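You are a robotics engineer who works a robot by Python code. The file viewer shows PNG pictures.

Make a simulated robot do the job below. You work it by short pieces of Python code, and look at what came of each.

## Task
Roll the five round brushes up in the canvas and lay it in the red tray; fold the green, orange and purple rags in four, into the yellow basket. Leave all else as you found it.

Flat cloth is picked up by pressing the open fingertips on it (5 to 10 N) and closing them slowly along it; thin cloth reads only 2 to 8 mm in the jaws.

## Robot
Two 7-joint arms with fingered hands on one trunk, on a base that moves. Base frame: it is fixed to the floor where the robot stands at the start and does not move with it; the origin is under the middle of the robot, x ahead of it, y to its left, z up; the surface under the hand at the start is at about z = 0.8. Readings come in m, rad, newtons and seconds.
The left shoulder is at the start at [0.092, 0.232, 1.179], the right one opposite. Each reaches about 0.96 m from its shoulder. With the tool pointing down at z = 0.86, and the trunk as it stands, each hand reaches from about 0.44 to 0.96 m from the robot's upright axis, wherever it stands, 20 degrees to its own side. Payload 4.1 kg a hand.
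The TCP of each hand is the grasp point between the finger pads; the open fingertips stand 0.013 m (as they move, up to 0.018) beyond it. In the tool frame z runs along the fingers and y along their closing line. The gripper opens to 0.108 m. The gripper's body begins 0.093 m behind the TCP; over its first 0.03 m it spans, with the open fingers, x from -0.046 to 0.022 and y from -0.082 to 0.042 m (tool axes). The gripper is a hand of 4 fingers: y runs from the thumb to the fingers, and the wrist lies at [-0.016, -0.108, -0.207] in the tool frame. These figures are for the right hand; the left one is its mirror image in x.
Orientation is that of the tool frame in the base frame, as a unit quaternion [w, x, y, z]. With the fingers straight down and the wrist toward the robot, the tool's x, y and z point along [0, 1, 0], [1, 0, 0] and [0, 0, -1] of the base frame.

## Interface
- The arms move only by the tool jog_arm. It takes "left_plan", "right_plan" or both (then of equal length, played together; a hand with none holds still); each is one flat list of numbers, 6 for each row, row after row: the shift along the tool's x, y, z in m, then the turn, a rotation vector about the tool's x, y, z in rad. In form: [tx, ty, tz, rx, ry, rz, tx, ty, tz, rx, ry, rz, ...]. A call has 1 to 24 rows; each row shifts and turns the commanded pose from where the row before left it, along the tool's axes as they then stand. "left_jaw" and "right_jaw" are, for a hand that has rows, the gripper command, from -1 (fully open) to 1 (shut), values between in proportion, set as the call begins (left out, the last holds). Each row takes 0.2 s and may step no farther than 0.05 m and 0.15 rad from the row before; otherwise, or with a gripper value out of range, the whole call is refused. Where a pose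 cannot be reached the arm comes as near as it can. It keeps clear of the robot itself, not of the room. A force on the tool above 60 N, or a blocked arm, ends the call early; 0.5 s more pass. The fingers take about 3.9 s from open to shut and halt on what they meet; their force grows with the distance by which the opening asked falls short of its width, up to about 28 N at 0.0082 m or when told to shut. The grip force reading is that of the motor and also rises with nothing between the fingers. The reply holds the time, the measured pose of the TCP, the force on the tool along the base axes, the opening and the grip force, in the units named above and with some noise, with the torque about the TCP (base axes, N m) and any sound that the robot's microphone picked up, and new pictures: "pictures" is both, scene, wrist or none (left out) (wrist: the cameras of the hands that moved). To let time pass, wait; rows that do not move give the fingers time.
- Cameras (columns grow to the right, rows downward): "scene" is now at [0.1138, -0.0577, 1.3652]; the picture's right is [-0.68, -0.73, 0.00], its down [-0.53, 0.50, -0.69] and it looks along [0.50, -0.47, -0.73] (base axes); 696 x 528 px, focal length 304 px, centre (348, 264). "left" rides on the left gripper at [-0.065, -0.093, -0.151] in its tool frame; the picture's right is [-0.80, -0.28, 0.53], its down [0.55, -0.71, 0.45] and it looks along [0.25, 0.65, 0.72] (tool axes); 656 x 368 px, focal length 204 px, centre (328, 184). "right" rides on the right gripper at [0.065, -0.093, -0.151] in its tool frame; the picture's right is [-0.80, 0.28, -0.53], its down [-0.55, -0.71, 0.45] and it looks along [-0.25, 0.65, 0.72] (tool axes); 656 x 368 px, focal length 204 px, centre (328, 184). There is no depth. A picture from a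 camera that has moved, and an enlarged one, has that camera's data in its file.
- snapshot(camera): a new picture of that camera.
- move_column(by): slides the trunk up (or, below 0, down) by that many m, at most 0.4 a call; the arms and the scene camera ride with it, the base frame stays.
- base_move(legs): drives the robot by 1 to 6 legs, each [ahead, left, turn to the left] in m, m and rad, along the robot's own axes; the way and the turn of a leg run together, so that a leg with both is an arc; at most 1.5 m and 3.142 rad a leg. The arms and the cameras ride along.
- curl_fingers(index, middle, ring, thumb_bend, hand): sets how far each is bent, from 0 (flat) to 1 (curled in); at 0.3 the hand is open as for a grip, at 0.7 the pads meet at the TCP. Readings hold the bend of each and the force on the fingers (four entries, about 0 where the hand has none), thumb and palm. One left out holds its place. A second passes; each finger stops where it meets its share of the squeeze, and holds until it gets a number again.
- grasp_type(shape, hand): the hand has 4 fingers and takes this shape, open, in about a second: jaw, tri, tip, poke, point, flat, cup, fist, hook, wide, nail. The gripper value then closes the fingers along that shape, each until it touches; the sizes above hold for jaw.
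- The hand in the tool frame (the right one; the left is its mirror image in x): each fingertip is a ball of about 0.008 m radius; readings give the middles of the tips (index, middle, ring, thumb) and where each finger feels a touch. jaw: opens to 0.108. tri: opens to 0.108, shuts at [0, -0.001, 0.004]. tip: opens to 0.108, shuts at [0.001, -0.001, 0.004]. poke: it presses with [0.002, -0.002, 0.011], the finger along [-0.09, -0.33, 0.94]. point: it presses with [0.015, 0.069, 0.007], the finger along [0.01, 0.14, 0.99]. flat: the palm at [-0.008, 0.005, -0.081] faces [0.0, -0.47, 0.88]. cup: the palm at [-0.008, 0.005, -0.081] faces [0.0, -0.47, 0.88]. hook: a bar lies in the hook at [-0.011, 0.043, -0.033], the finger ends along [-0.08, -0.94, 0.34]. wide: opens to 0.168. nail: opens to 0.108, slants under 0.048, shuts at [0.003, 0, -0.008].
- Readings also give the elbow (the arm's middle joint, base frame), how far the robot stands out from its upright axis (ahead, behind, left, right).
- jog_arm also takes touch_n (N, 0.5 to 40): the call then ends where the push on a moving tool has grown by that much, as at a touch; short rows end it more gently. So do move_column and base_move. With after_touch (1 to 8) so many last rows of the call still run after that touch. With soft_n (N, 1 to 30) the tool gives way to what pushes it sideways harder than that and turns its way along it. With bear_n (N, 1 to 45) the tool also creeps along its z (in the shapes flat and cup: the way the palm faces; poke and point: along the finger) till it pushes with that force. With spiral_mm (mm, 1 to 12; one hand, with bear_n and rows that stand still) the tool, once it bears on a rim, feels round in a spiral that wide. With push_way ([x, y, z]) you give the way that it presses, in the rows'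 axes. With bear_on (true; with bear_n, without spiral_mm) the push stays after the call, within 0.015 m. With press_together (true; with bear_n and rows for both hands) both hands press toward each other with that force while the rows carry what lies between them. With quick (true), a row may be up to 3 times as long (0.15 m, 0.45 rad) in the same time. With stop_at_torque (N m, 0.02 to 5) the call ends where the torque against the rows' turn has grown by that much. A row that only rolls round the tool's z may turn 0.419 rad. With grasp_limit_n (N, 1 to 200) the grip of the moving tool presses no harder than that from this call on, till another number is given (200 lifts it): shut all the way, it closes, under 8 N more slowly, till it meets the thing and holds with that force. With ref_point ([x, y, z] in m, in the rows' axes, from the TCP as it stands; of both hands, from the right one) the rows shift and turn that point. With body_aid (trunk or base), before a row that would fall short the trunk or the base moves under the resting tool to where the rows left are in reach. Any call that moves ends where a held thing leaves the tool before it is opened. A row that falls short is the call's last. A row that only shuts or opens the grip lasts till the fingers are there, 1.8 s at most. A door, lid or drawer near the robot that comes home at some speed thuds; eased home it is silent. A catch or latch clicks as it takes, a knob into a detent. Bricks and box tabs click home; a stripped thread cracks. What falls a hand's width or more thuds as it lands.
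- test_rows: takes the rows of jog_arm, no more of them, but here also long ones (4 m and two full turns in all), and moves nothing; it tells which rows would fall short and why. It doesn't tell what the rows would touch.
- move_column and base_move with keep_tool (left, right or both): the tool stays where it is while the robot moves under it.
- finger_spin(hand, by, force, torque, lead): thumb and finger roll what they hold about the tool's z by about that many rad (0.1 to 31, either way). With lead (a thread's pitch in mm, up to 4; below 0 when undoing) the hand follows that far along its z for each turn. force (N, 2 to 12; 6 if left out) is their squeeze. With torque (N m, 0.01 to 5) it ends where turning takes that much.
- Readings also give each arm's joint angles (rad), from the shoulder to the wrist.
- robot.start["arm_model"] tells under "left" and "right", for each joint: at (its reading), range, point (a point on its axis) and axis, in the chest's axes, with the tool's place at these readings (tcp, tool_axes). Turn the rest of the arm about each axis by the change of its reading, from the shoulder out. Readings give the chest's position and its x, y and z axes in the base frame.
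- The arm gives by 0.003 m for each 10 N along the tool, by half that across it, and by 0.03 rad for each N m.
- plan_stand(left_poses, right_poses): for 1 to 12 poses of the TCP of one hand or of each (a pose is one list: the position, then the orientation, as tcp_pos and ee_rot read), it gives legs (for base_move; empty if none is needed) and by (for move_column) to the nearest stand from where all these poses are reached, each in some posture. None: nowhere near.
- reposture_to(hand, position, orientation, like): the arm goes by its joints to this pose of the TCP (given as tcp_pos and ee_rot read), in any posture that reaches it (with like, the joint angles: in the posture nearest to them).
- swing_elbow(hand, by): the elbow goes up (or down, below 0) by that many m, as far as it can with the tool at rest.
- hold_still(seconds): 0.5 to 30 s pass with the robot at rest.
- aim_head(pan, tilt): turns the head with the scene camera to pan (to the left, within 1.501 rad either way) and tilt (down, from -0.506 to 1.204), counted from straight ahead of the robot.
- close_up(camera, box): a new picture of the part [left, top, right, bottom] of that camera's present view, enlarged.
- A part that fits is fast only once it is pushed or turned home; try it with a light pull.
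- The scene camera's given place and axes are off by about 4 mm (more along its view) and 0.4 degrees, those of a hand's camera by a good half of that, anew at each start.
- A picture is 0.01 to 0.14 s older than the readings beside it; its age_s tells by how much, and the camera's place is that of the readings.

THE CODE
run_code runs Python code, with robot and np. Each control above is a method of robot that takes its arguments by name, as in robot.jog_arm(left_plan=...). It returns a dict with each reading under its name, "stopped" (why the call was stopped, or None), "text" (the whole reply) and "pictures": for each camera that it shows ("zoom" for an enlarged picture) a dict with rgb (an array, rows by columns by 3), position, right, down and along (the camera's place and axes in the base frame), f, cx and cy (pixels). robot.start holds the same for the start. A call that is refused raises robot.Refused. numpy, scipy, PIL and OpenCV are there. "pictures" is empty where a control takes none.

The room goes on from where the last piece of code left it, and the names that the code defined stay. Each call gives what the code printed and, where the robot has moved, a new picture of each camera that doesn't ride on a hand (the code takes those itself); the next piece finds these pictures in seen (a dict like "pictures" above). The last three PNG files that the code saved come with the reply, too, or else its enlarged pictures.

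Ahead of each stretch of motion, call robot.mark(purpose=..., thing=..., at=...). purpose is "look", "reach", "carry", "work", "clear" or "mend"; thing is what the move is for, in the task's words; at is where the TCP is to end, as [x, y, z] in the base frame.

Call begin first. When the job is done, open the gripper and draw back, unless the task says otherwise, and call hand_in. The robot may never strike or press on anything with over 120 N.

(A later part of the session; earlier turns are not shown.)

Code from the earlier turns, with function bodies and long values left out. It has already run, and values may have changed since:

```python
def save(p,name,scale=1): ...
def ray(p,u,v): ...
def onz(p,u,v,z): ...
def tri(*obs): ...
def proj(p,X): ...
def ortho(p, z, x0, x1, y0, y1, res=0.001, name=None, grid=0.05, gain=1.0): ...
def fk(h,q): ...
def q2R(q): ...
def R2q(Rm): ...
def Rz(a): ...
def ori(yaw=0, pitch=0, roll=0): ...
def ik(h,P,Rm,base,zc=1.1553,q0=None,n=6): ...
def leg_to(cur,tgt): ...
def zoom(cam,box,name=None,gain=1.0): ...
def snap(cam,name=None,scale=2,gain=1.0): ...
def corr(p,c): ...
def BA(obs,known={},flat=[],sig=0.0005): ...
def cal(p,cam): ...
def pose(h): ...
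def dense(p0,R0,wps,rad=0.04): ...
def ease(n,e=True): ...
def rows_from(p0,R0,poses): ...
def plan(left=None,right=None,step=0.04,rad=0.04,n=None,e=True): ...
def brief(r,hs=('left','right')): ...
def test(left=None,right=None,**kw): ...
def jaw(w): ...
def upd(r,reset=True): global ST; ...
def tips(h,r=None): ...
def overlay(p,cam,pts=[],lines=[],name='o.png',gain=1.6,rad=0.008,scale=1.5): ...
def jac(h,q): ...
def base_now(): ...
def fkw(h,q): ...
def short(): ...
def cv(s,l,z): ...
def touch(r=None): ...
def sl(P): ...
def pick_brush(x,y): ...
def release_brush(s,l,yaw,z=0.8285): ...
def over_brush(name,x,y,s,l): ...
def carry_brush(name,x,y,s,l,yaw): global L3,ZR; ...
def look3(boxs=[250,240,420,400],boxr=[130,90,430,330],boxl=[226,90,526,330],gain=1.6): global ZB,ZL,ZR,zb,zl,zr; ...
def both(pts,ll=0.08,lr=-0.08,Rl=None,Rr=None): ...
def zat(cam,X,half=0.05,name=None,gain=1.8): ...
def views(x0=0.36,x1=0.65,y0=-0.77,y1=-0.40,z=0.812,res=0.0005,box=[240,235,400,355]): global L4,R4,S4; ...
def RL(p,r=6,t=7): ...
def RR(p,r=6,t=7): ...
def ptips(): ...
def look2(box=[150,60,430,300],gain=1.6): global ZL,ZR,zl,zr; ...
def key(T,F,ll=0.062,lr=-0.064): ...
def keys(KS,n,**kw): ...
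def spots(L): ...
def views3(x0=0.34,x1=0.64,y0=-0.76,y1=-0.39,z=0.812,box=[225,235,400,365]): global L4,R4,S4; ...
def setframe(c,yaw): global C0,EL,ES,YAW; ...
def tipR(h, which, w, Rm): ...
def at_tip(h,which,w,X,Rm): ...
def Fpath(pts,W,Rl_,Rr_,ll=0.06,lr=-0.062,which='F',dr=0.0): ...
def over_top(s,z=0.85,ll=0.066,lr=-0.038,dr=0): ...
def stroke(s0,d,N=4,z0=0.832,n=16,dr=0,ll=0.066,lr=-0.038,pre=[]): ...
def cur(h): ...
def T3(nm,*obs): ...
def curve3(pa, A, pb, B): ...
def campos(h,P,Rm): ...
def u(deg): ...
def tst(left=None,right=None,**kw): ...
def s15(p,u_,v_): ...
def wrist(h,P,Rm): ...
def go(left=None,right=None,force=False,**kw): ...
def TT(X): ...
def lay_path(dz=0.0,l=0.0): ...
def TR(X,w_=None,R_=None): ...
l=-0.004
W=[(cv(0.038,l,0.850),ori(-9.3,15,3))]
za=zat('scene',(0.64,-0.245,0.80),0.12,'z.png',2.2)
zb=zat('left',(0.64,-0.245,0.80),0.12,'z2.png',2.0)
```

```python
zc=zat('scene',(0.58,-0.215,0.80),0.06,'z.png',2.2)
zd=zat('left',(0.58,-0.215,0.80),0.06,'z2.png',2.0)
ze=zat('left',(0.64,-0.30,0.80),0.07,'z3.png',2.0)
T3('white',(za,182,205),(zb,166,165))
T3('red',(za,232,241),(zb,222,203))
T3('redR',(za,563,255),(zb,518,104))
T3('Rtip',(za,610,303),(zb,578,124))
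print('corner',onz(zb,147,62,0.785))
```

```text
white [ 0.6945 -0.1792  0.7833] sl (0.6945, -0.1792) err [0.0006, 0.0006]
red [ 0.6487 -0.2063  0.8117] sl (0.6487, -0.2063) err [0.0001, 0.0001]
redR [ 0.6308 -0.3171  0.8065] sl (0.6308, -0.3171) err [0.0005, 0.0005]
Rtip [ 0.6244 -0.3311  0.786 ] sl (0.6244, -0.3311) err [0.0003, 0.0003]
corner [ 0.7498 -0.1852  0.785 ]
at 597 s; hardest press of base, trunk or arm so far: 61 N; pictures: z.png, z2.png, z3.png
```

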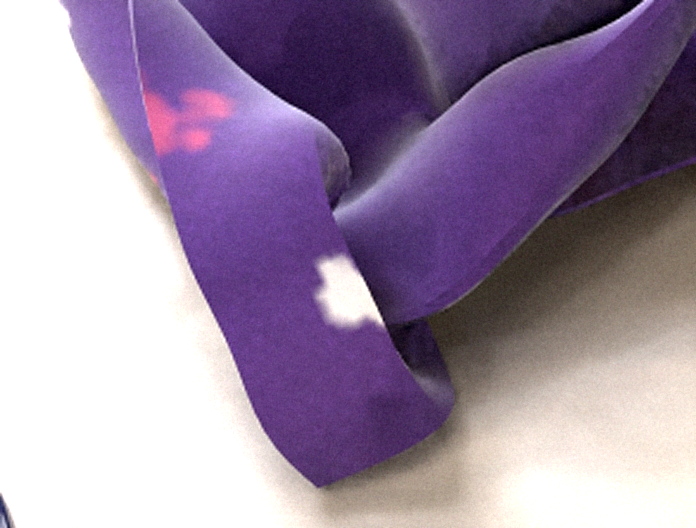

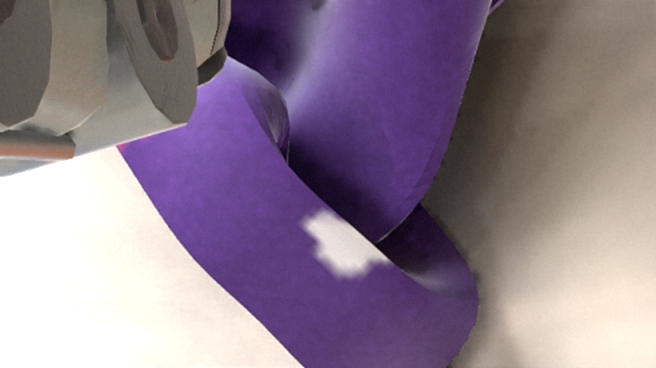

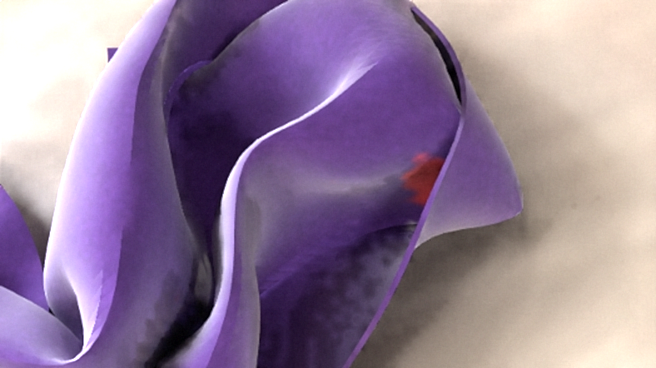

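```python
zc=zat('scene',(0.555,-0.21,0.80),0.05,'z.png',1.8)
zd=zat('left',(0.555,-0.21,0.80),0.06,'z2.png',1.6)
zf=zat('scene',(0.68,-0.17,0.80),0.07,'z3.png',1.8)
```

```text
at 597 s; hardest press of base, trunk or arm so far: 61 N; pictures: z.png, z2.png, z3.png
```

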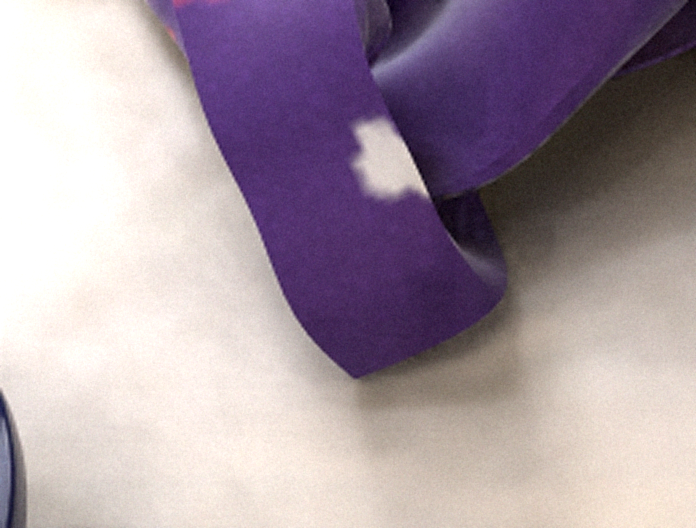

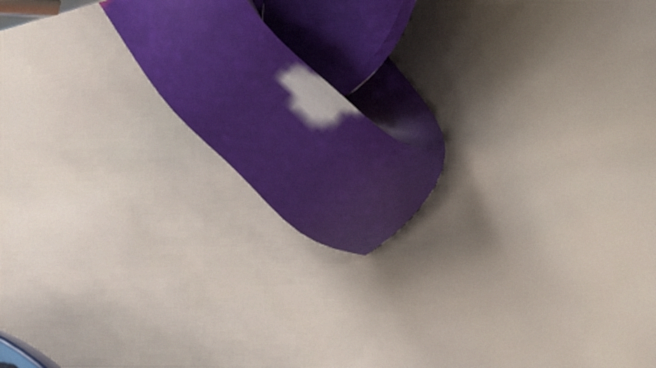

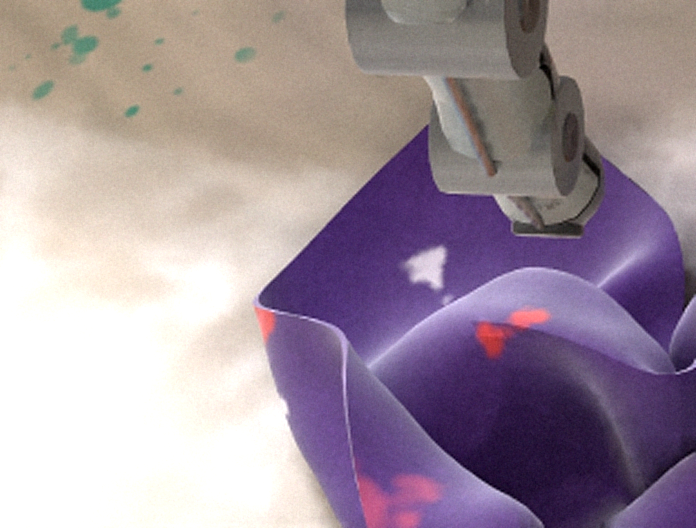

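```python
T3('B',(zc,356,378),(zd,366,254))
T3('white2',(zc,385,160),(zd,318,97))
T3('whiteEnd',(zc,429,197),(zd,359,112))
edgeD=[(101,3),(140,62),(175,112),(230,163),(282,218),(315,242),(366,254)]
curve3(zc,[(185,40),(210,120),(245,200),(282,290),(315,340)],zd,edgeD)
endD=[(366,254),(400,228),(430,195),(444,160),(440,125),(420,92),(390,58)]
curve3(zc,[(400,360),(450,337),(490,308),(508,282),(497,235),(480,195)],zd,endD)
```

```text
B [ 0.547  -0.2076  0.7842] sl (0.547, -0.2076) err [0.0006, 0.0006]
white2 [ 0.566  -0.2172  0.8127] sl (0.566, -0.2172) err [0.0001, 0.0001]
whiteEnd [ 0.5624 -0.2223  0.8071] sl (0.5624, -0.2223) err [0.0006, 0.0006]
(185, 40) (0.5865, -0.1878) 0.8212 [0.0, 0.0]
(210, 120) (0.5722, -0.1922) 0.8193 [0.0, 0.0]
(245, 200) (0.5635, -0.1959) 0.8099 [0.0, 0.0]
(282, 290) (0.5525, -0.2003) 0.8011 [0.0, 0.0]
(315, 340) (0.5486, -0.2037) 0.7928 [0.0, 0.0]
(400, 360) (0.5482, -0.215) 0.7856 [0.0, 0.0]
(450, 337) (0.5507, -0.2226) 0.7866 [0.0, 0.0]
(490, 308) (0.5561, -0.2282) 0.7853 [0.0, 0.0]
(508, 282) (0.5606, -0.2303) 0.7854 [0.0005, 0.0005]
(497, 235) (0.5492, -0.2347) 0.8134 [0.0, 0.0]
(480, 195) (0.5403, -0.2368) 0.8356 [0.0, 0.0]
at 597 s; hardest press of base, trunk or arm so far: 61 N; pictures: none, as the robot has not moved
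```

```python
ps=snap('scene'); pl=snap('left')
zg=zat('scene',(0.51,-0.13,0.81),0.10,'z.png',1.3)
zh=zat('left',(0.53,-0.15,0.81),0.10,'z2.png',1.3)
for yaw in (-60,-80,-90,70,90):
    Rm=ori(yaw,1.5,-4)
    print(yaw,tst(left=[(np.array([0.558,-0.212,0.87]),Rm),(np.array([0.558,-0.212,0.80]),Rm)]))
```

```text
11 rows: ok
-60 True
14 rows: ok
-80 True
15 rows: ok
-90 True
13 rows: ok
70 True
15 rows: ok
90 True
at 597 s; hardest press of base, trunk or arm so far: 61 N; pictures: scene, z.png, z2.png
```

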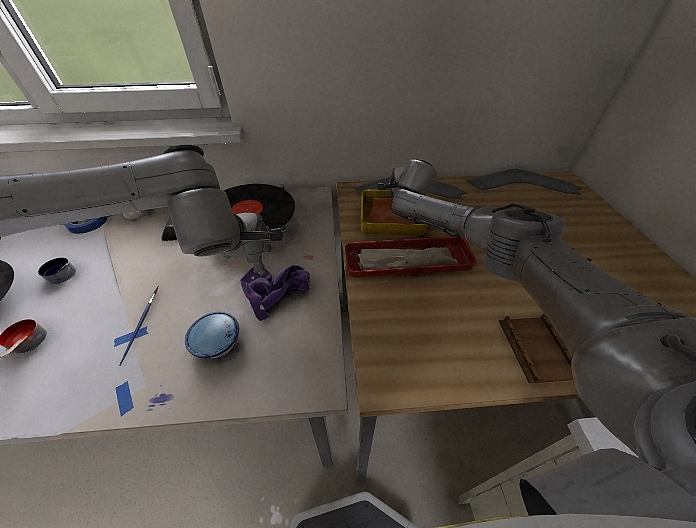

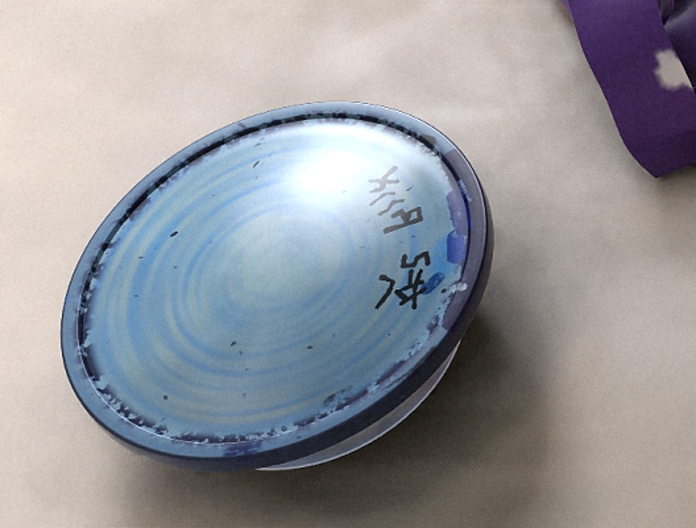

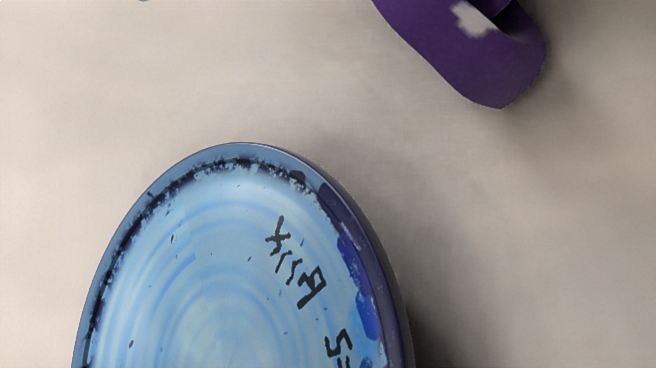

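```python
X=T3('text',(zg,384,184),(zh,277,238))
X=T3('dot',(zg,174,234),(zh,172,240))
pts=np.array([onz(zg,a,b,0.838)[:2] for a,b in [(340,101),(440,125),(487,200),(465,310),(370,405),(220,457),(110,430),(62,330),(100,225),(210,135)]])
A=np.c_[2*pts,np.ones(len(pts))];c=np.linalg.lstsq(A,(pts**2).sum(1),rcond=None)[0];print('tub',c[:2],np.sqrt(c[2]+c[0]**2+c[1]**2))
o1=ortho(cal(zc,'scene') if False else zc,0.785,0.52,0.62,-0.27,-0.17,0.0002,'o.png',0.01,1.2)
o2=ortho(zd,0.785,0.52,0.62,-0.27,-0.17,0.0002,'o2.png',0.01,1.6)
# right ridge of the tube
ridgeD=[(250,5),(275,38),(310,68),(359,112),(385,132),(405,142)]
curve3(zc,[(352,20),(365,65),(390,115),(429,197),(450,240)],zd,ridgeD)
foldD=[(415,3),(405,30),(390,58),(370,80),(352,93)]
curve3(zc,[(560,130),(520,165),(480,188),(440,200)],zd,foldD)
```

```text
text [ 0.5322 -0.1372  0.8191] sl (0.5322, -0.1372) err [0.0009, 0.0009]
dot [ 0.5581 -0.0576  0.7656] sl (0.5581, -0.0576) err [0.0024, 0.0024]
tub [ 0.4942 -0.1205] 0.055869428050188755
(352, 20) (0.5792, -0.2157) 0.8305 [0.0005, 0.0005]
(365, 65) (0.5763, -0.2158) 0.8231 [0.0, 0.0]
(390, 115) (0.5695, -0.2191) 0.8191 [0.0, 0.0]
(429, 197) (0.5603, -0.2235) 0.8098 [0.0, 0.0]
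(450, 240) (0.5575, -0.2253) 0.8021 [0.0, 0.0]
(560, 130) (0.5769, -0.2396) 0.8012 [0.0015, 0.0015]
(520, 165) (0.5775, -0.2333) 0.7924 [0.0, 0.0]
(480, 188) (0.5724, -0.2277) 0.7943 [0.0, 0.0]
(440, 200) (0.5699, -0.222) 0.7958 [0.0, 0.0]
at 597 s; hardest press of base, trunk or arm so far: 61 N; pictures: o.png, o2.png
```

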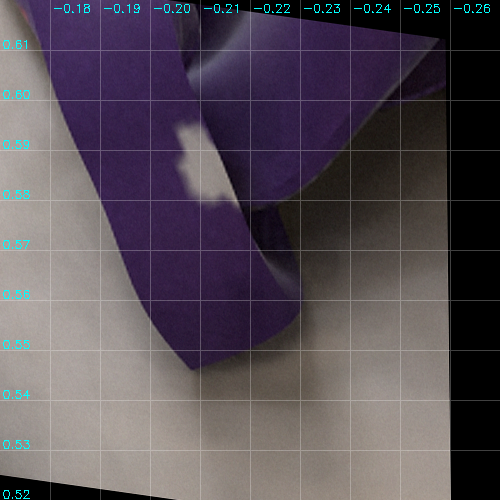

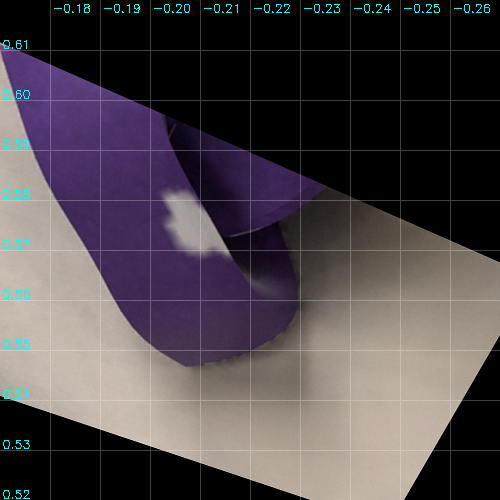

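```python
RB=ori(108,1.5,-4)
PB=np.array([0.557,-0.2115,0.797])
L=[(np.array([0.565,-0.225,0.92]),ori(70,2,-4)),(PB+[0,0,0.055],RB)]
setframe((0.880,-0.619),-9.3)
R=[(cv(0.042,l,0.90),ori(-9.3,17,3)),(cv(-0.05,l,0.95),ori(-7,12,10)),(np.array([0.55,-0.66,0.95]),ori(5,0,45))]
setframe((0,0),0)
ok=tst(left=L+[(PB,RB)]); ok2=tst(left=L,right=R)
print(wrist('left',PB,RB))
```

```text
17 rows: ok
16 rows: ok
[ 0.5631 -0.3287  0.9995]
at 597 s; hardest press of base, trunk or arm so far: 61 N; pictures: scene
```

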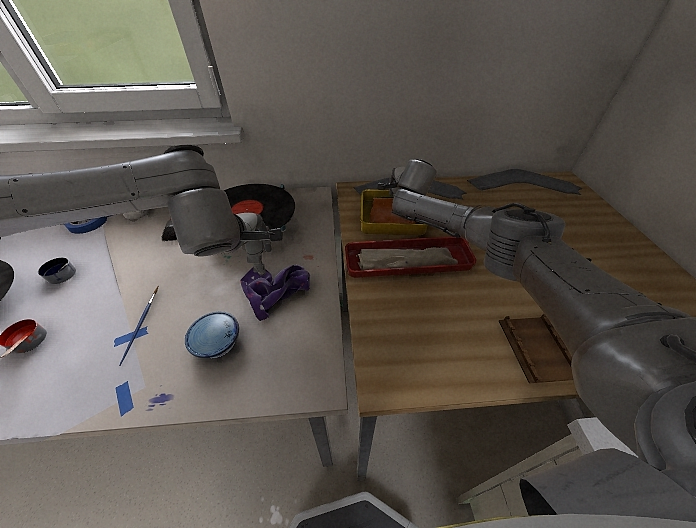

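```python
robot.mark(purpose='reach',thing='purple rag',at=(PB+[0,0,0.055]).tolist())
r=go(left=L,right=R,lw=0.039,rw=0.030,n=22)
ptips()
z=zat('scene',(0.555,-0.20,0.82),0.09,'z.png',1.6)
z2=zat('left',(0.555,-0.20,0.81),0.07,'z2.png',1.6)
z3=zat('scene',(0.88,-0.62,0.83),0.13,'z3.png',1.8)
```

```text
left p [0.557, -0.2121, 0.8521] F [-0.8, 0.8, 0.0] w 0.0388 g 0.1 ff [0.1, 0.1, 0.0, 0.1, 0.0, 0.0] q [ 1.52  0.36 -1.72  1.16 -1.67  1.77 -0.26] el [0.41, -0.071, 1.205]
right p [0.5501, -0.6605, 0.9475] F [-2.3, -2.2, -1.7] w 0.0298 g 0.0 ff [0.0, 0.1, 0.0, 0.0, 0.1, 0.0] q [ 0.67  1.71 -1.1   2.12  1.99 -0.14  0.47] el [0.188, -0.95, 1.267]
  > left joints allow a turn about the tool's z of: [4.014, -3.316]
  > right joints allow a turn about the tool's z of: [0.0, 0.0]
  > hardest press of base, trunk or arm so far: 61 N
  > stops so far: 1
left [(0.5575, -0.1837, 0.8501), (0.5393, -0.1903, 0.8485), (0.5233, -0.1942, 0.8512), (0.5638, -0.2379, 0.8491)]
right [(0.5707, -0.6496, 0.9509), (0.5729, -0.6636, 0.938), (0.5745, -0.6783, 0.9277), (0.5268, -0.6615, 0.9441)]
at 602 s; hardest press of base, trunk or arm so far: 61 N; pictures: scene, z.png, z2.png, z3.png
```

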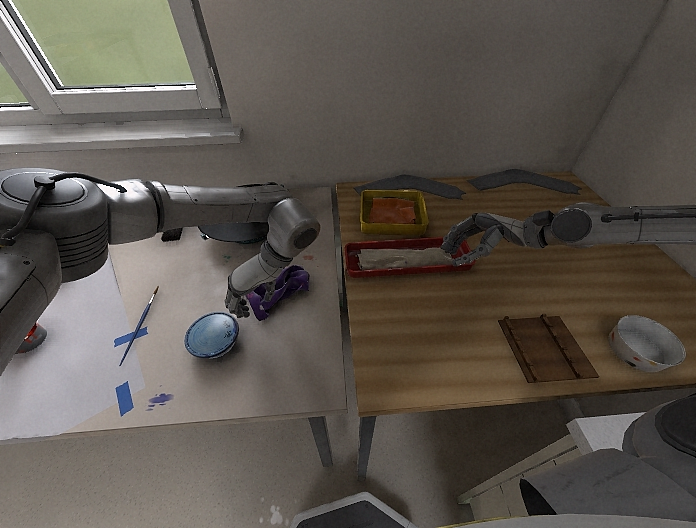

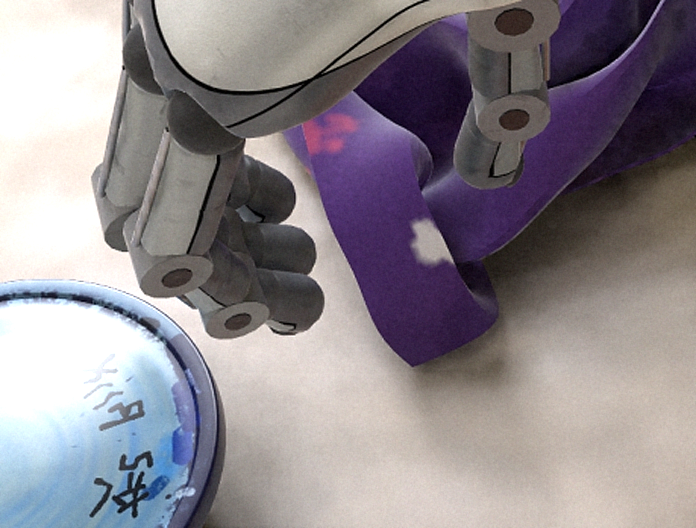

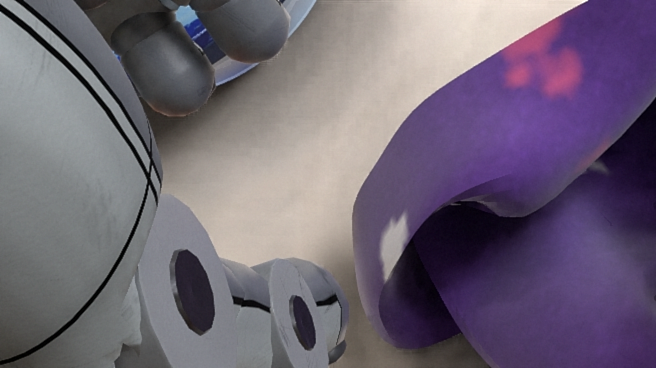

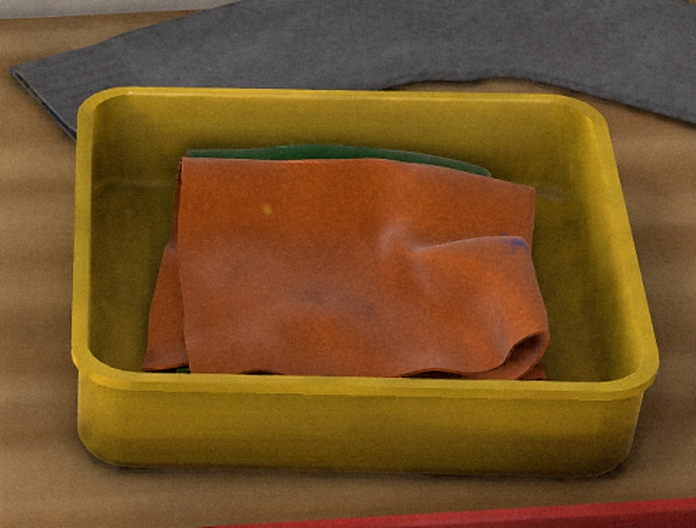

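```python
z4=zat('right',(0.535,-0.18,0.84),0.08,'z3.png',1.6)
pl=snap('left','l.png',1.5,1.3)
```

```text
at 602 s; hardest press of base, trunk or arm so far: 61 N; pictures: z3.png, l.png
```

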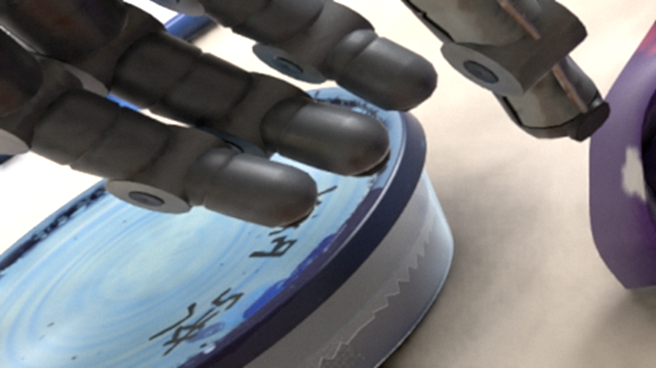

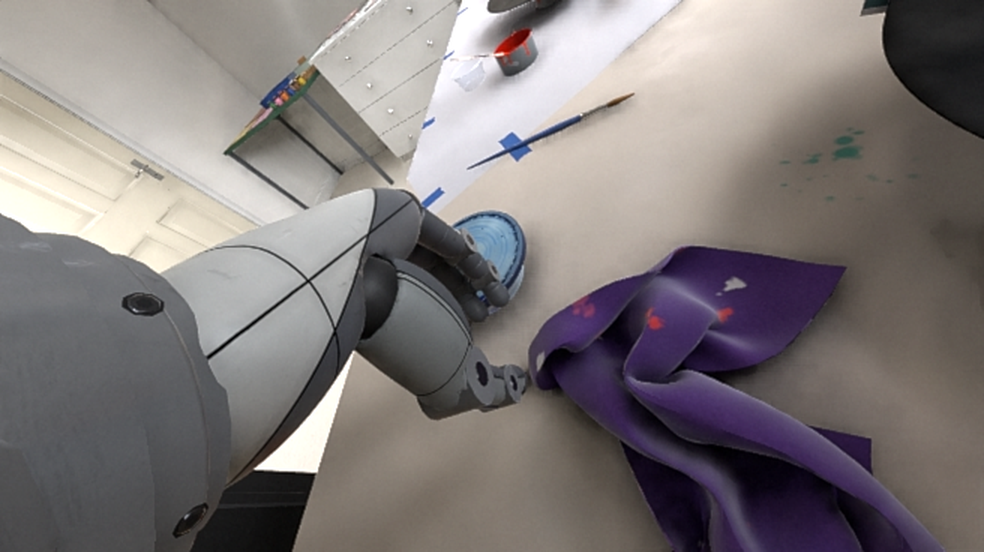

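```python
dip=T3('DIP',(z,238,322),(z4,146,198))
pip=T3('PIP',(z,177,277),(z4,2,138))
tx=T3('text',(zg,402,215),(z4,272,243),(zh,305,288))
tx2=T3('text2',(zg,410,272),(z4,222,302),(zh,338,348))
p0,R0=pose('left')
print('tool',R0.T@(dip-p0),R0.T@(pip-p0))
for zz in (0.82,0.825,0.83):
    pts=np.array([onz(zg,a,b,zz)[:2] for a,b in [(340,101),(440,125),(484,200),(455,310),(360,400),(220,452),(110,428),(62,330),(100,225),(210,135)]])
    A=np.c_[2*pts,np.ones(len(pts))];c=np.linalg.lstsq(A,(pts**2).sum(1),rcond=None)[0];print('tub',zz,c[:2],np.sqrt(c[2]+c[0]**2+c[1]**2))
    pts=np.array([onz(z4,a,b,zz)[:2] for a,b in [(330,88),(400,110),(405,145),(370,205),(290,280),(180,355),(10,250),(90,190)]])
    A=np.c_[2*pts,np.ones(len(pts))];c=np.linalg.lstsq(A,(pts**2).sum(1),rcond=None)[0];print('   r',zz,c[:2],np.sqrt(c[2]+c[0]**2+c[1]**2))
```

```text
DIP [ 0.511  -0.1855  0.865 ] sl (0.511, -0.1855) err [0.0016, 0.0016]
PIP [ 0.5069 -0.1786  0.8899] sl (0.5069, -0.1786) err [0.0011, 0.0011]
text [ 0.52   -0.1441  0.8207] sl (0.52, -0.1441) err [0.0013, 0.0025, 0.002]
text2 [ 0.5039 -0.148   0.8178] sl (0.5039, -0.148) err [0.0023, 0.003, 0.0008]
tool [ 0.0347  0.0398 -0.0141] [ 0.0348  0.0483 -0.0389]
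tub 0.82 [ 0.5074 -0.112 ] 0.056767419591911304
   r 0.82 [ 0.5143 -0.1079] 0.054630897244404474
tub 0.825 [ 0.504  -0.1141] 0.056292966974036546
   r 0.825 [ 0.5134 -0.1191] 0.05365181573255647
tub 0.83 [ 0.5006 -0.1162] 0.055818514356160476
   r 0.83 [ 0.5125 -0.1302] 0.05267273422070596
at 602 s; hardest press of base, trunk or arm so far: 61 N; pictures: none, as the robot has not moved
```

```python
def clr(P,Rm,dy=0.0):
    out=[]
    for x,dz in [(0.027,0),(0.010,0.003),(-0.009,0.003)]:
        J=np.array([[x,0.028+dy,0+dz],[x,0.040+dy*0.8,-0.014+dz],[x,0.048+dy*0.5,-0.039+dz]])
        pts=np.vstack([np.linspace(J[0],J[1],10),np.linspace(J[1],J[2],10)])@Rm.T+P
        dr=np.maximum(np.hypot(pts[:,0]-0.508,pts[:,1]+0.113)-0.056,0);dzz=np.maximum(pts[:,2]-0.821,0)
        out.append(round(float((np.hypot(dr,dzz)-0.009).min()),4))
    return out
for yaw,pit,rol,P in [(108,1.5,-4,(0.557,-0.2115,0.794)),(108,8,4,(0.557,-0.213,0.797)),(108,12,8,(0.558,-0.213,0.798)),(115,10,8,(0.558,-0.213,0.798)),(100,12,10,(0.559,-0.213,0.798))]:
    Rm=ori(yaw,pit,rol);P=np.array(P)
    T=np.array([[-0.009,0.026,0.004],[0.010,0.025,0.004],[0.003,-0.026,0.003]])@Rm.T+P
    print(yaw,pit,rol,clr(P,Rm,-0.002),np.round(T,4).tolist())
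```

```text
108 1.5 -4 [0.0021, 0.0005, 0.0046] [[0.5577, -0.1838, 0.7913], [0.54, -0.1906, 0.79], [0.5624, -0.237, 0.7901]]
108 8 4 [0.0092, 0.0076, 0.0113] [[0.5571, -0.1852, 0.796], [0.5395, -0.1922, 0.7972], [0.5618, -0.2381, 0.7906]]
108 12 8 [0.0122, 0.0106, 0.0143] [[0.5578, -0.1852, 0.7983], [0.5403, -0.1925, 0.8007], [0.5625, -0.2377, 0.7901]]
115 10 8 [0.0148, 0.0103, 0.0107] [[0.5544, -0.1854, 0.7974], [0.5379, -0.1947, 0.7998], [0.5656, -0.2372, 0.791]]
100 12 10 [0.0094, 0.0114, 0.0188] [[0.5624, -0.1854, 0.798], [0.5443, -0.1903, 0.801], [0.5599, -0.2382, 0.7902]]
at 602 s; hardest press of base, trunk or arm so far: 61 N; pictures: none, as the robot has not moved
```

```python
RB=ori(108,7,2)
PB=np.array([0.557,-0.213,0.7995])
robot.mark(purpose='reach',thing='purple rag',at=PB.tolist())
r=go(left=[(PB+[0,-0.001,0.025],RB),(PB,RB)],lw=0.036,n=7)
z=zat('scene',(0.555,-0.20,0.81),0.07,'z.png',1.6)
z2=zat('left',(0.56,-0.21,0.80),0.05,'z2.png',1.8)
z4=zat('right',(0.55,-0.21,0.81),0.06,'z3.png',1.6)
```

```text
left p [0.5569, -0.2128, 0.7991] F [0.9, 0.5, -0.1] w 0.0378 g 0.1 ff [0.1, 0.0, 0.0, 0.1, 0.0, 0.1] q [ 1.44  0.22 -1.78  0.89 -1.66  1.8  -0.42] el [0.407, -0.113, 1.158]
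  > left joints allow a turn about the tool's z of: [2.618, -3.491]
  > hardest press of base, trunk or arm so far: 61 N
  > stops so far: 1
at 604 s; hardest press of base, trunk or arm so far: 61 N; pictures: scene, z.png, z2.png, z3.png
```

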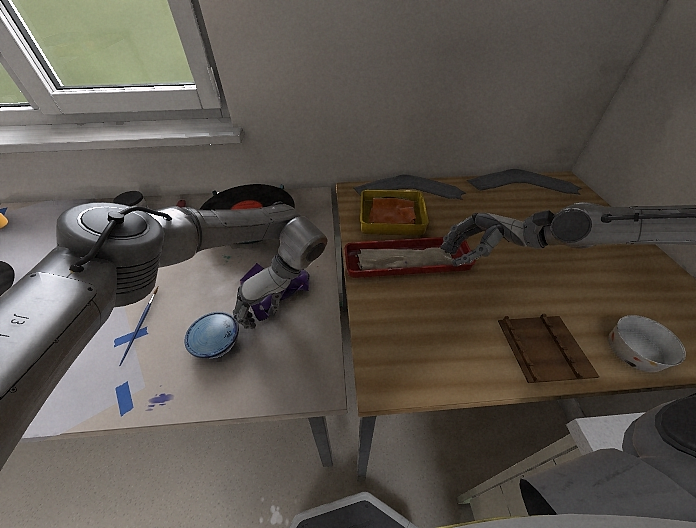

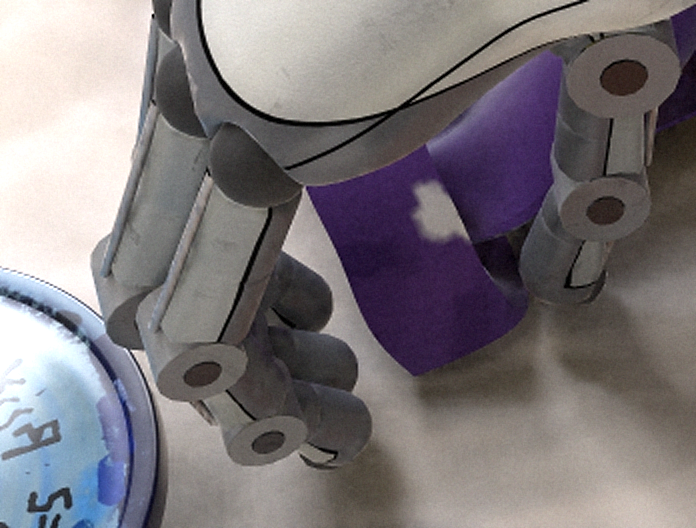

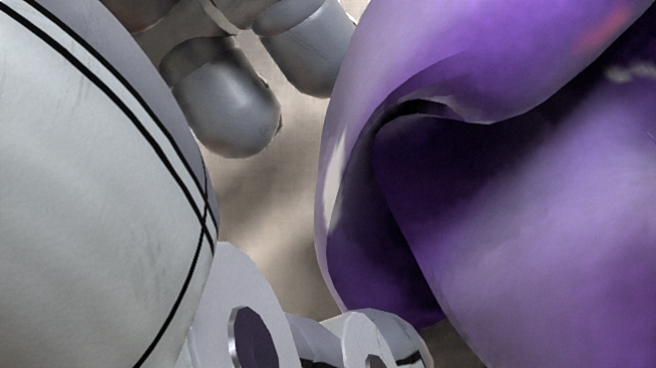

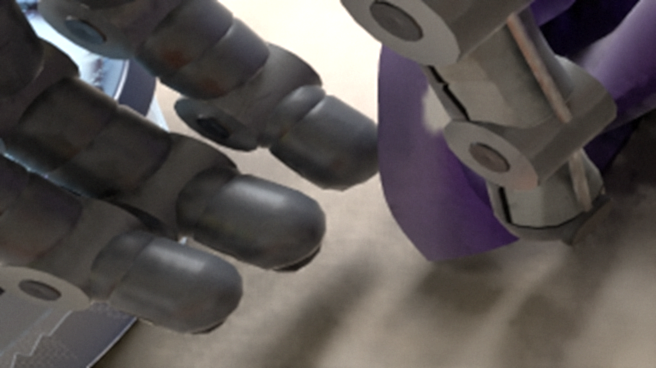

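```python
robot.mark(purpose='work',thing='purple rag',at=[0.559,-0.212,0.795])
rows=[-0.001,0,0,0,0,0]*3+[0]*6*7
r=upd(robot.jog_arm(left_plan=rows,left_jaw=1,bear_n=4,grasp_limit_n=15))
brief(r,['left'])
z=zat('scene',(0.555,-0.20,0.81),0.07,'z.png',1.6)
z2=zat('left',(0.56,-0.21,0.80),0.05,'z2.png',1.8)
z4=zat('right',(0.55,-0.21,0.81),0.06,'z3.png',1.6)
```

```text
left p [0.5596, -0.2124, 0.7954] F [0.5, -0.3, 4.3] w 0.0 g 15.0 ff [0.0, 0.1, 0.0, 0.0, 2.9, 0.1] q [ 1.43  0.22 -1.78  0.88 -1.67  1.79 -0.44] el [0.406, -0.115, 1.155]
  > left joints allow a turn about the tool's z of: [2.618, -3.491]
  > hardest press of base, trunk or arm so far: 61 N
  > stops so far: 1
at 607 s; hardest press of base, trunk or arm so far: 61 N; pictures: scene, z.png, z2.png, z3.png
```

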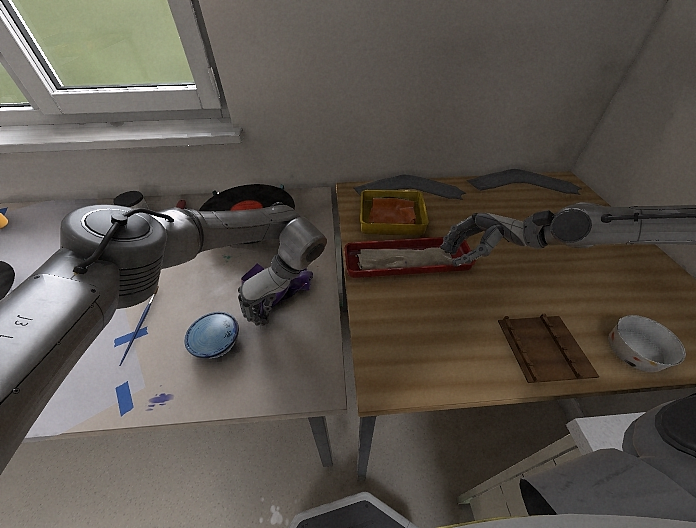

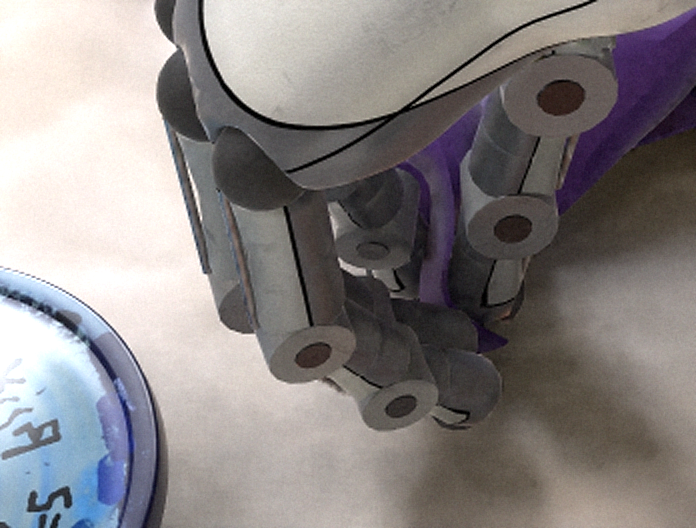

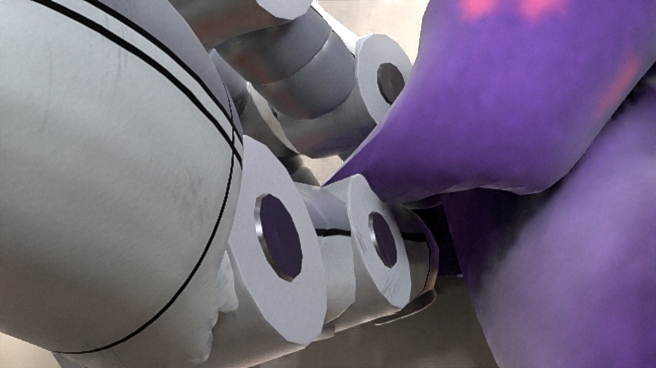

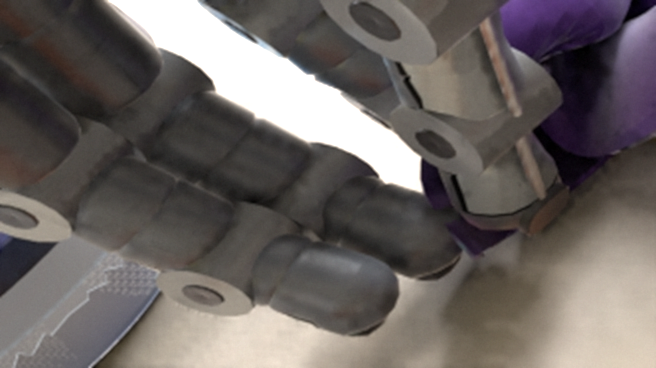

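```python
robot.mark(purpose='carry',thing='purple rag',at=[0.568,-0.222,0.875])
r=go(left=[(np.array([0.561,-0.214,0.83]),RB),(np.array([0.568,-0.222,0.875]),ori(100,5,0))],n=7)
z=zat('scene',(0.60,-0.22,0.84),0.12,'z.png',1.6)
z2=zat('left',(0.59,-0.22,0.84),0.09,'z2.png',1.8)
z4=zat('right',(0.59,-0.22,0.84),0.11,'z3.png',1.6)
```

```text
left p [0.5682, -0.2208, 0.8741] F [-0.1, -0.7, -1.3] w 0.0 g 15.0 ff [0.0, 0.1, 0.0, 0.1, 0.0, 0.1] q [ 1.6   0.31 -1.8   1.1  -1.62  1.78 -0.46] el [0.413, -0.098, 1.229]
  > left joints allow a turn about the tool's z of: [2.269, -3.491]
  > hardest press of base, trunk or arm so far: 61 N
  > stops so far: 1
at 609 s; hardest press of base, trunk or arm so far: 61 N; pictures: scene, z.png, z2.png, z3.png
```

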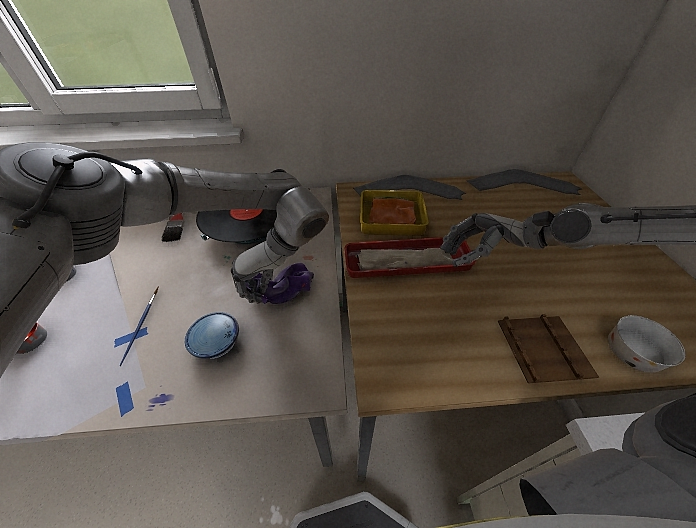

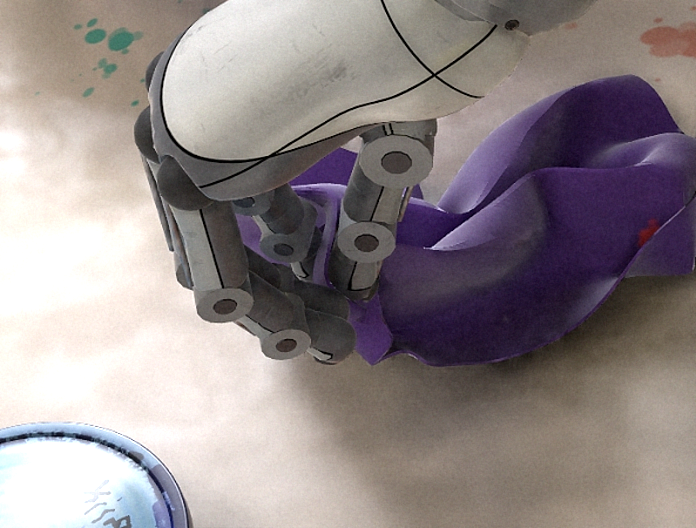

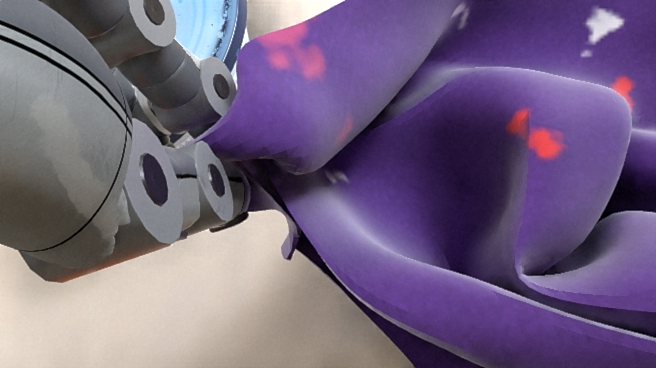

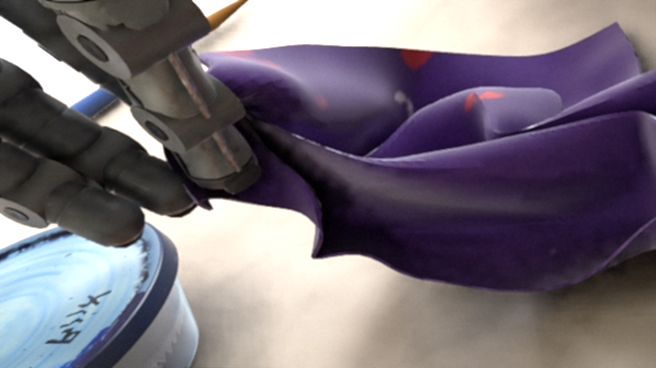

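```python
L=[(np.array([0.59,-0.245,1.03]),ori(75,3,-4)),(np.array([0.565,-0.31,1.14]),ori(35,0,-10)),(np.array([0.52,-0.49,1.145]),ori(0,0,-20))]
ok=tst(left=L)
if ok:
    robot.mark(purpose='carry',thing='purple rag',at=[0.52,-0.49,1.145])
    r=go(left=L,n=26)
    ps=snap('scene','s.png',1.5,1.3)
    z=zat('scene',(0.52,-0.50,0.96),0.19,'z.png',2.0)
    pr=snap('right','r.png',1.5,1.6)
```

```text
16 rows: ok
left p [0.5197, -0.49, 1.1444] F [1.0, 1.1, 0.1] w 0.0 g 14.9 ff [0.0, 0.0, 0.0, 0.0, 0.0, 0.1] q [ 1.95  0.51 -1.4   1.66 -1.82  1.12 -1.42] el [0.377, -0.075, 1.394]
  > left joints allow a turn about the tool's z of: [1.047, -6.283]
  > hardest press of base, trunk or arm so far: 61 N
  > stops so far: 1
at 617 s; hardest press of base, trunk or arm so far: 61 N; pictures: scene, s.png, z.png, r.png
```

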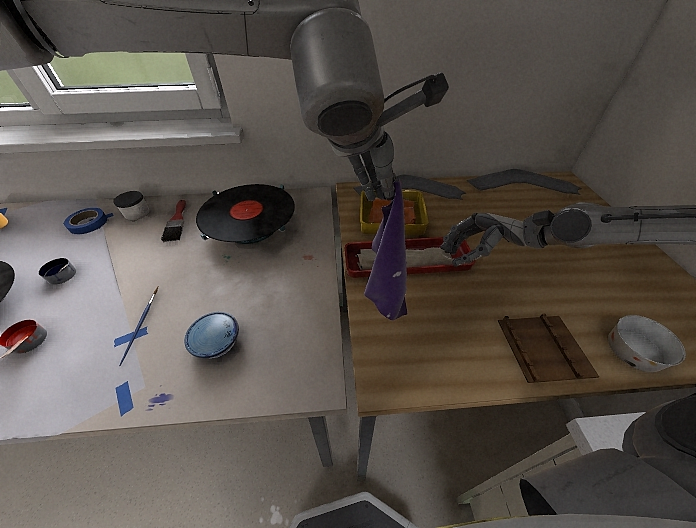

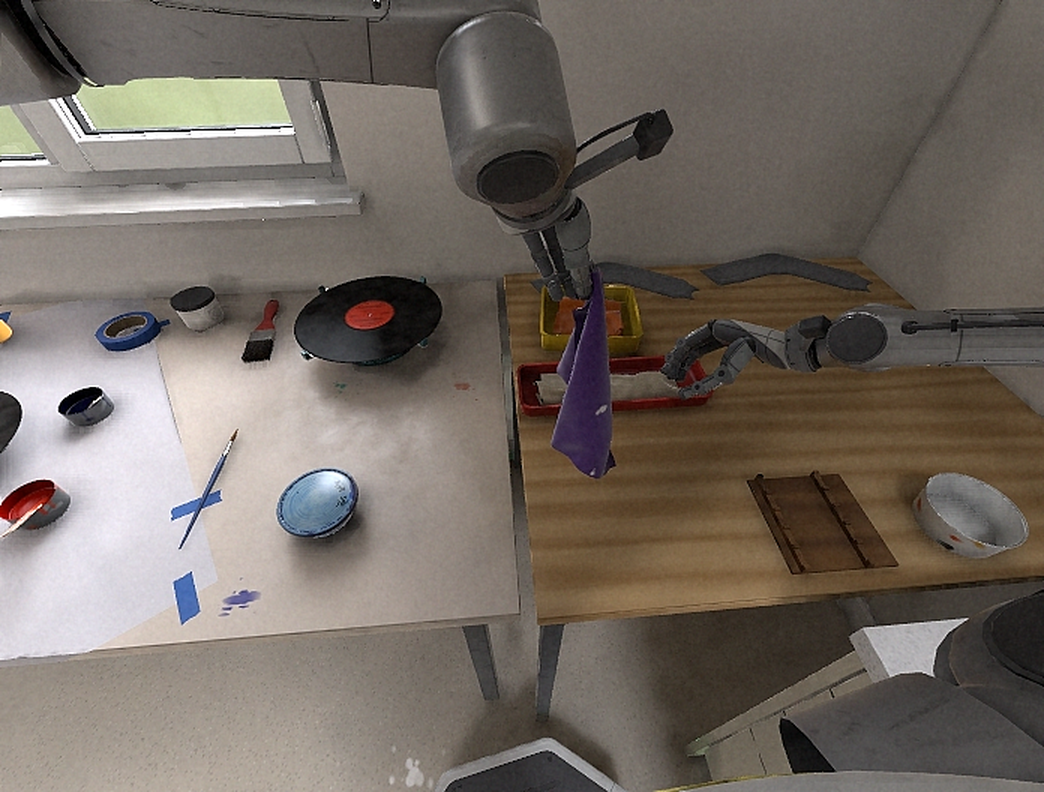

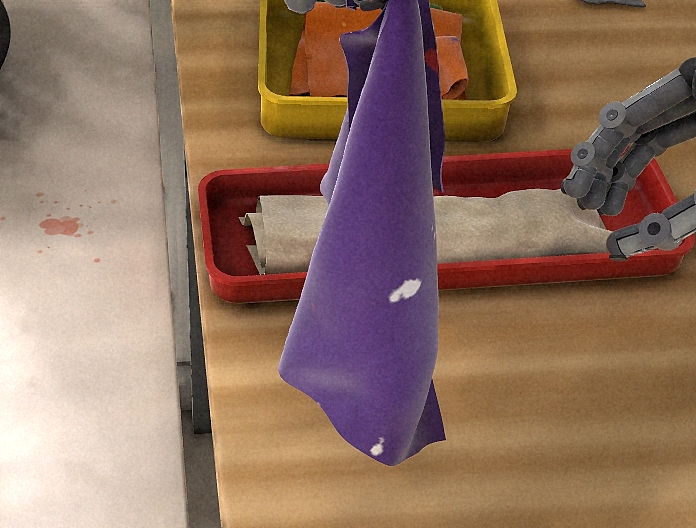

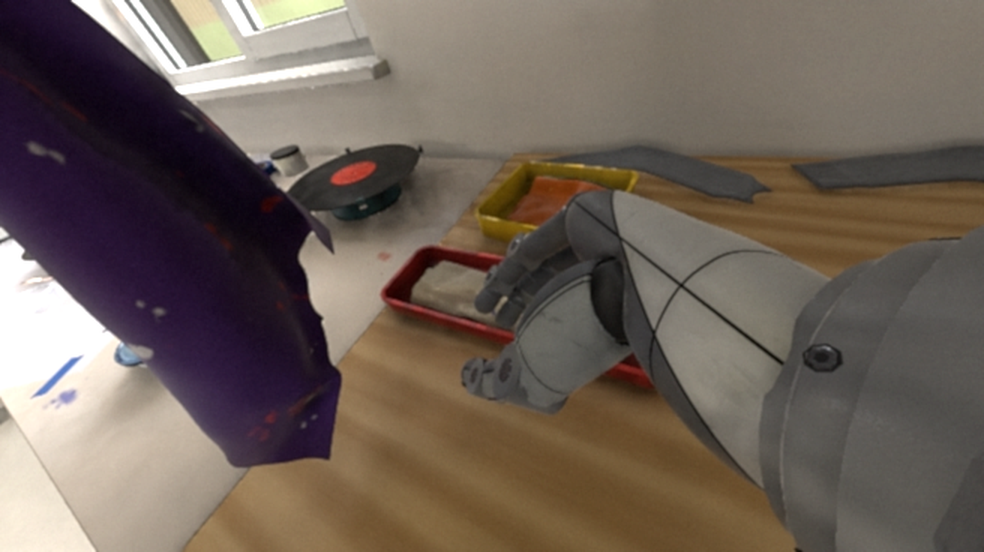

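```python
z=zat('scene',(0.55,-0.50,1.02),0.14,'z.png',2.6)
z2=zat('right',(0.58,-0.51,0.96),0.11,'z2.png',3.0)
z3=zat('left',(0.54,-0.50,1.02),0.13,'z3.png',2.6)
```

```text
at 619 s; hardest press of base, trunk or arm so far: 61 N; pictures: z.png, z2.png, z3.png
```

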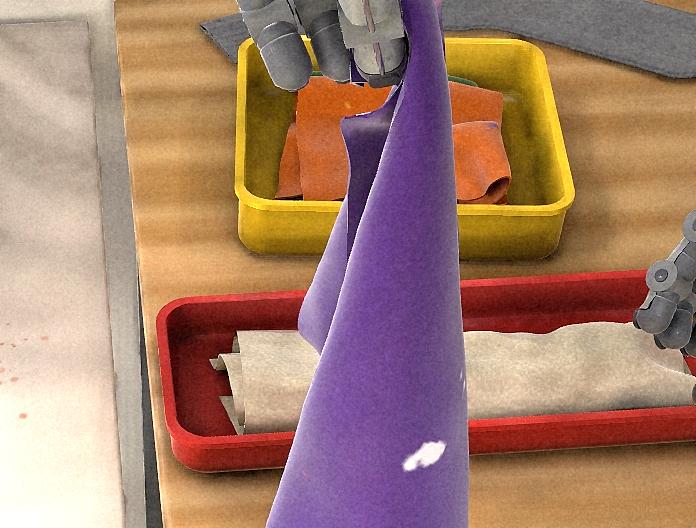

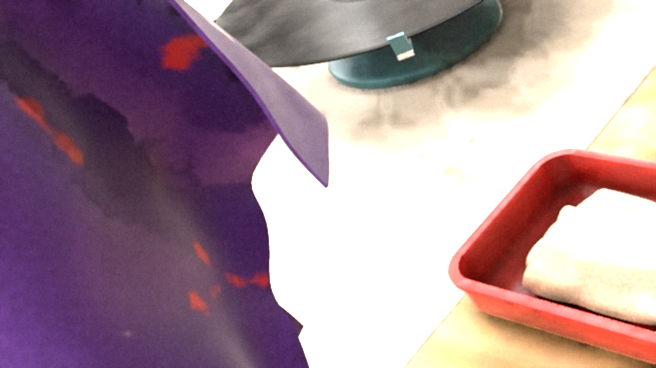

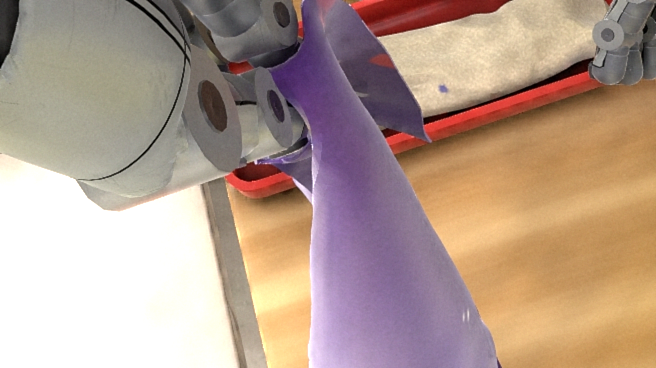

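```python
A=T3('A',(z2,327,187),(z3,431,141))
z2=zat('right',A+[0,0,0.02],0.07,'z2.png',2.5)
z3=zat('left',A+[0,0,0.02],0.08,'z3.png',2.4)
pr=snap('right','r.png',1.5,2.2)
```

```text
A [ 0.5566 -0.5499  0.9853] sl (0.5566, -0.5499) err [0.0007, 0.0007]
at 619 s; hardest press of base, trunk or arm so far: 61 N; pictures: z2.png, z3.png, r.png
```

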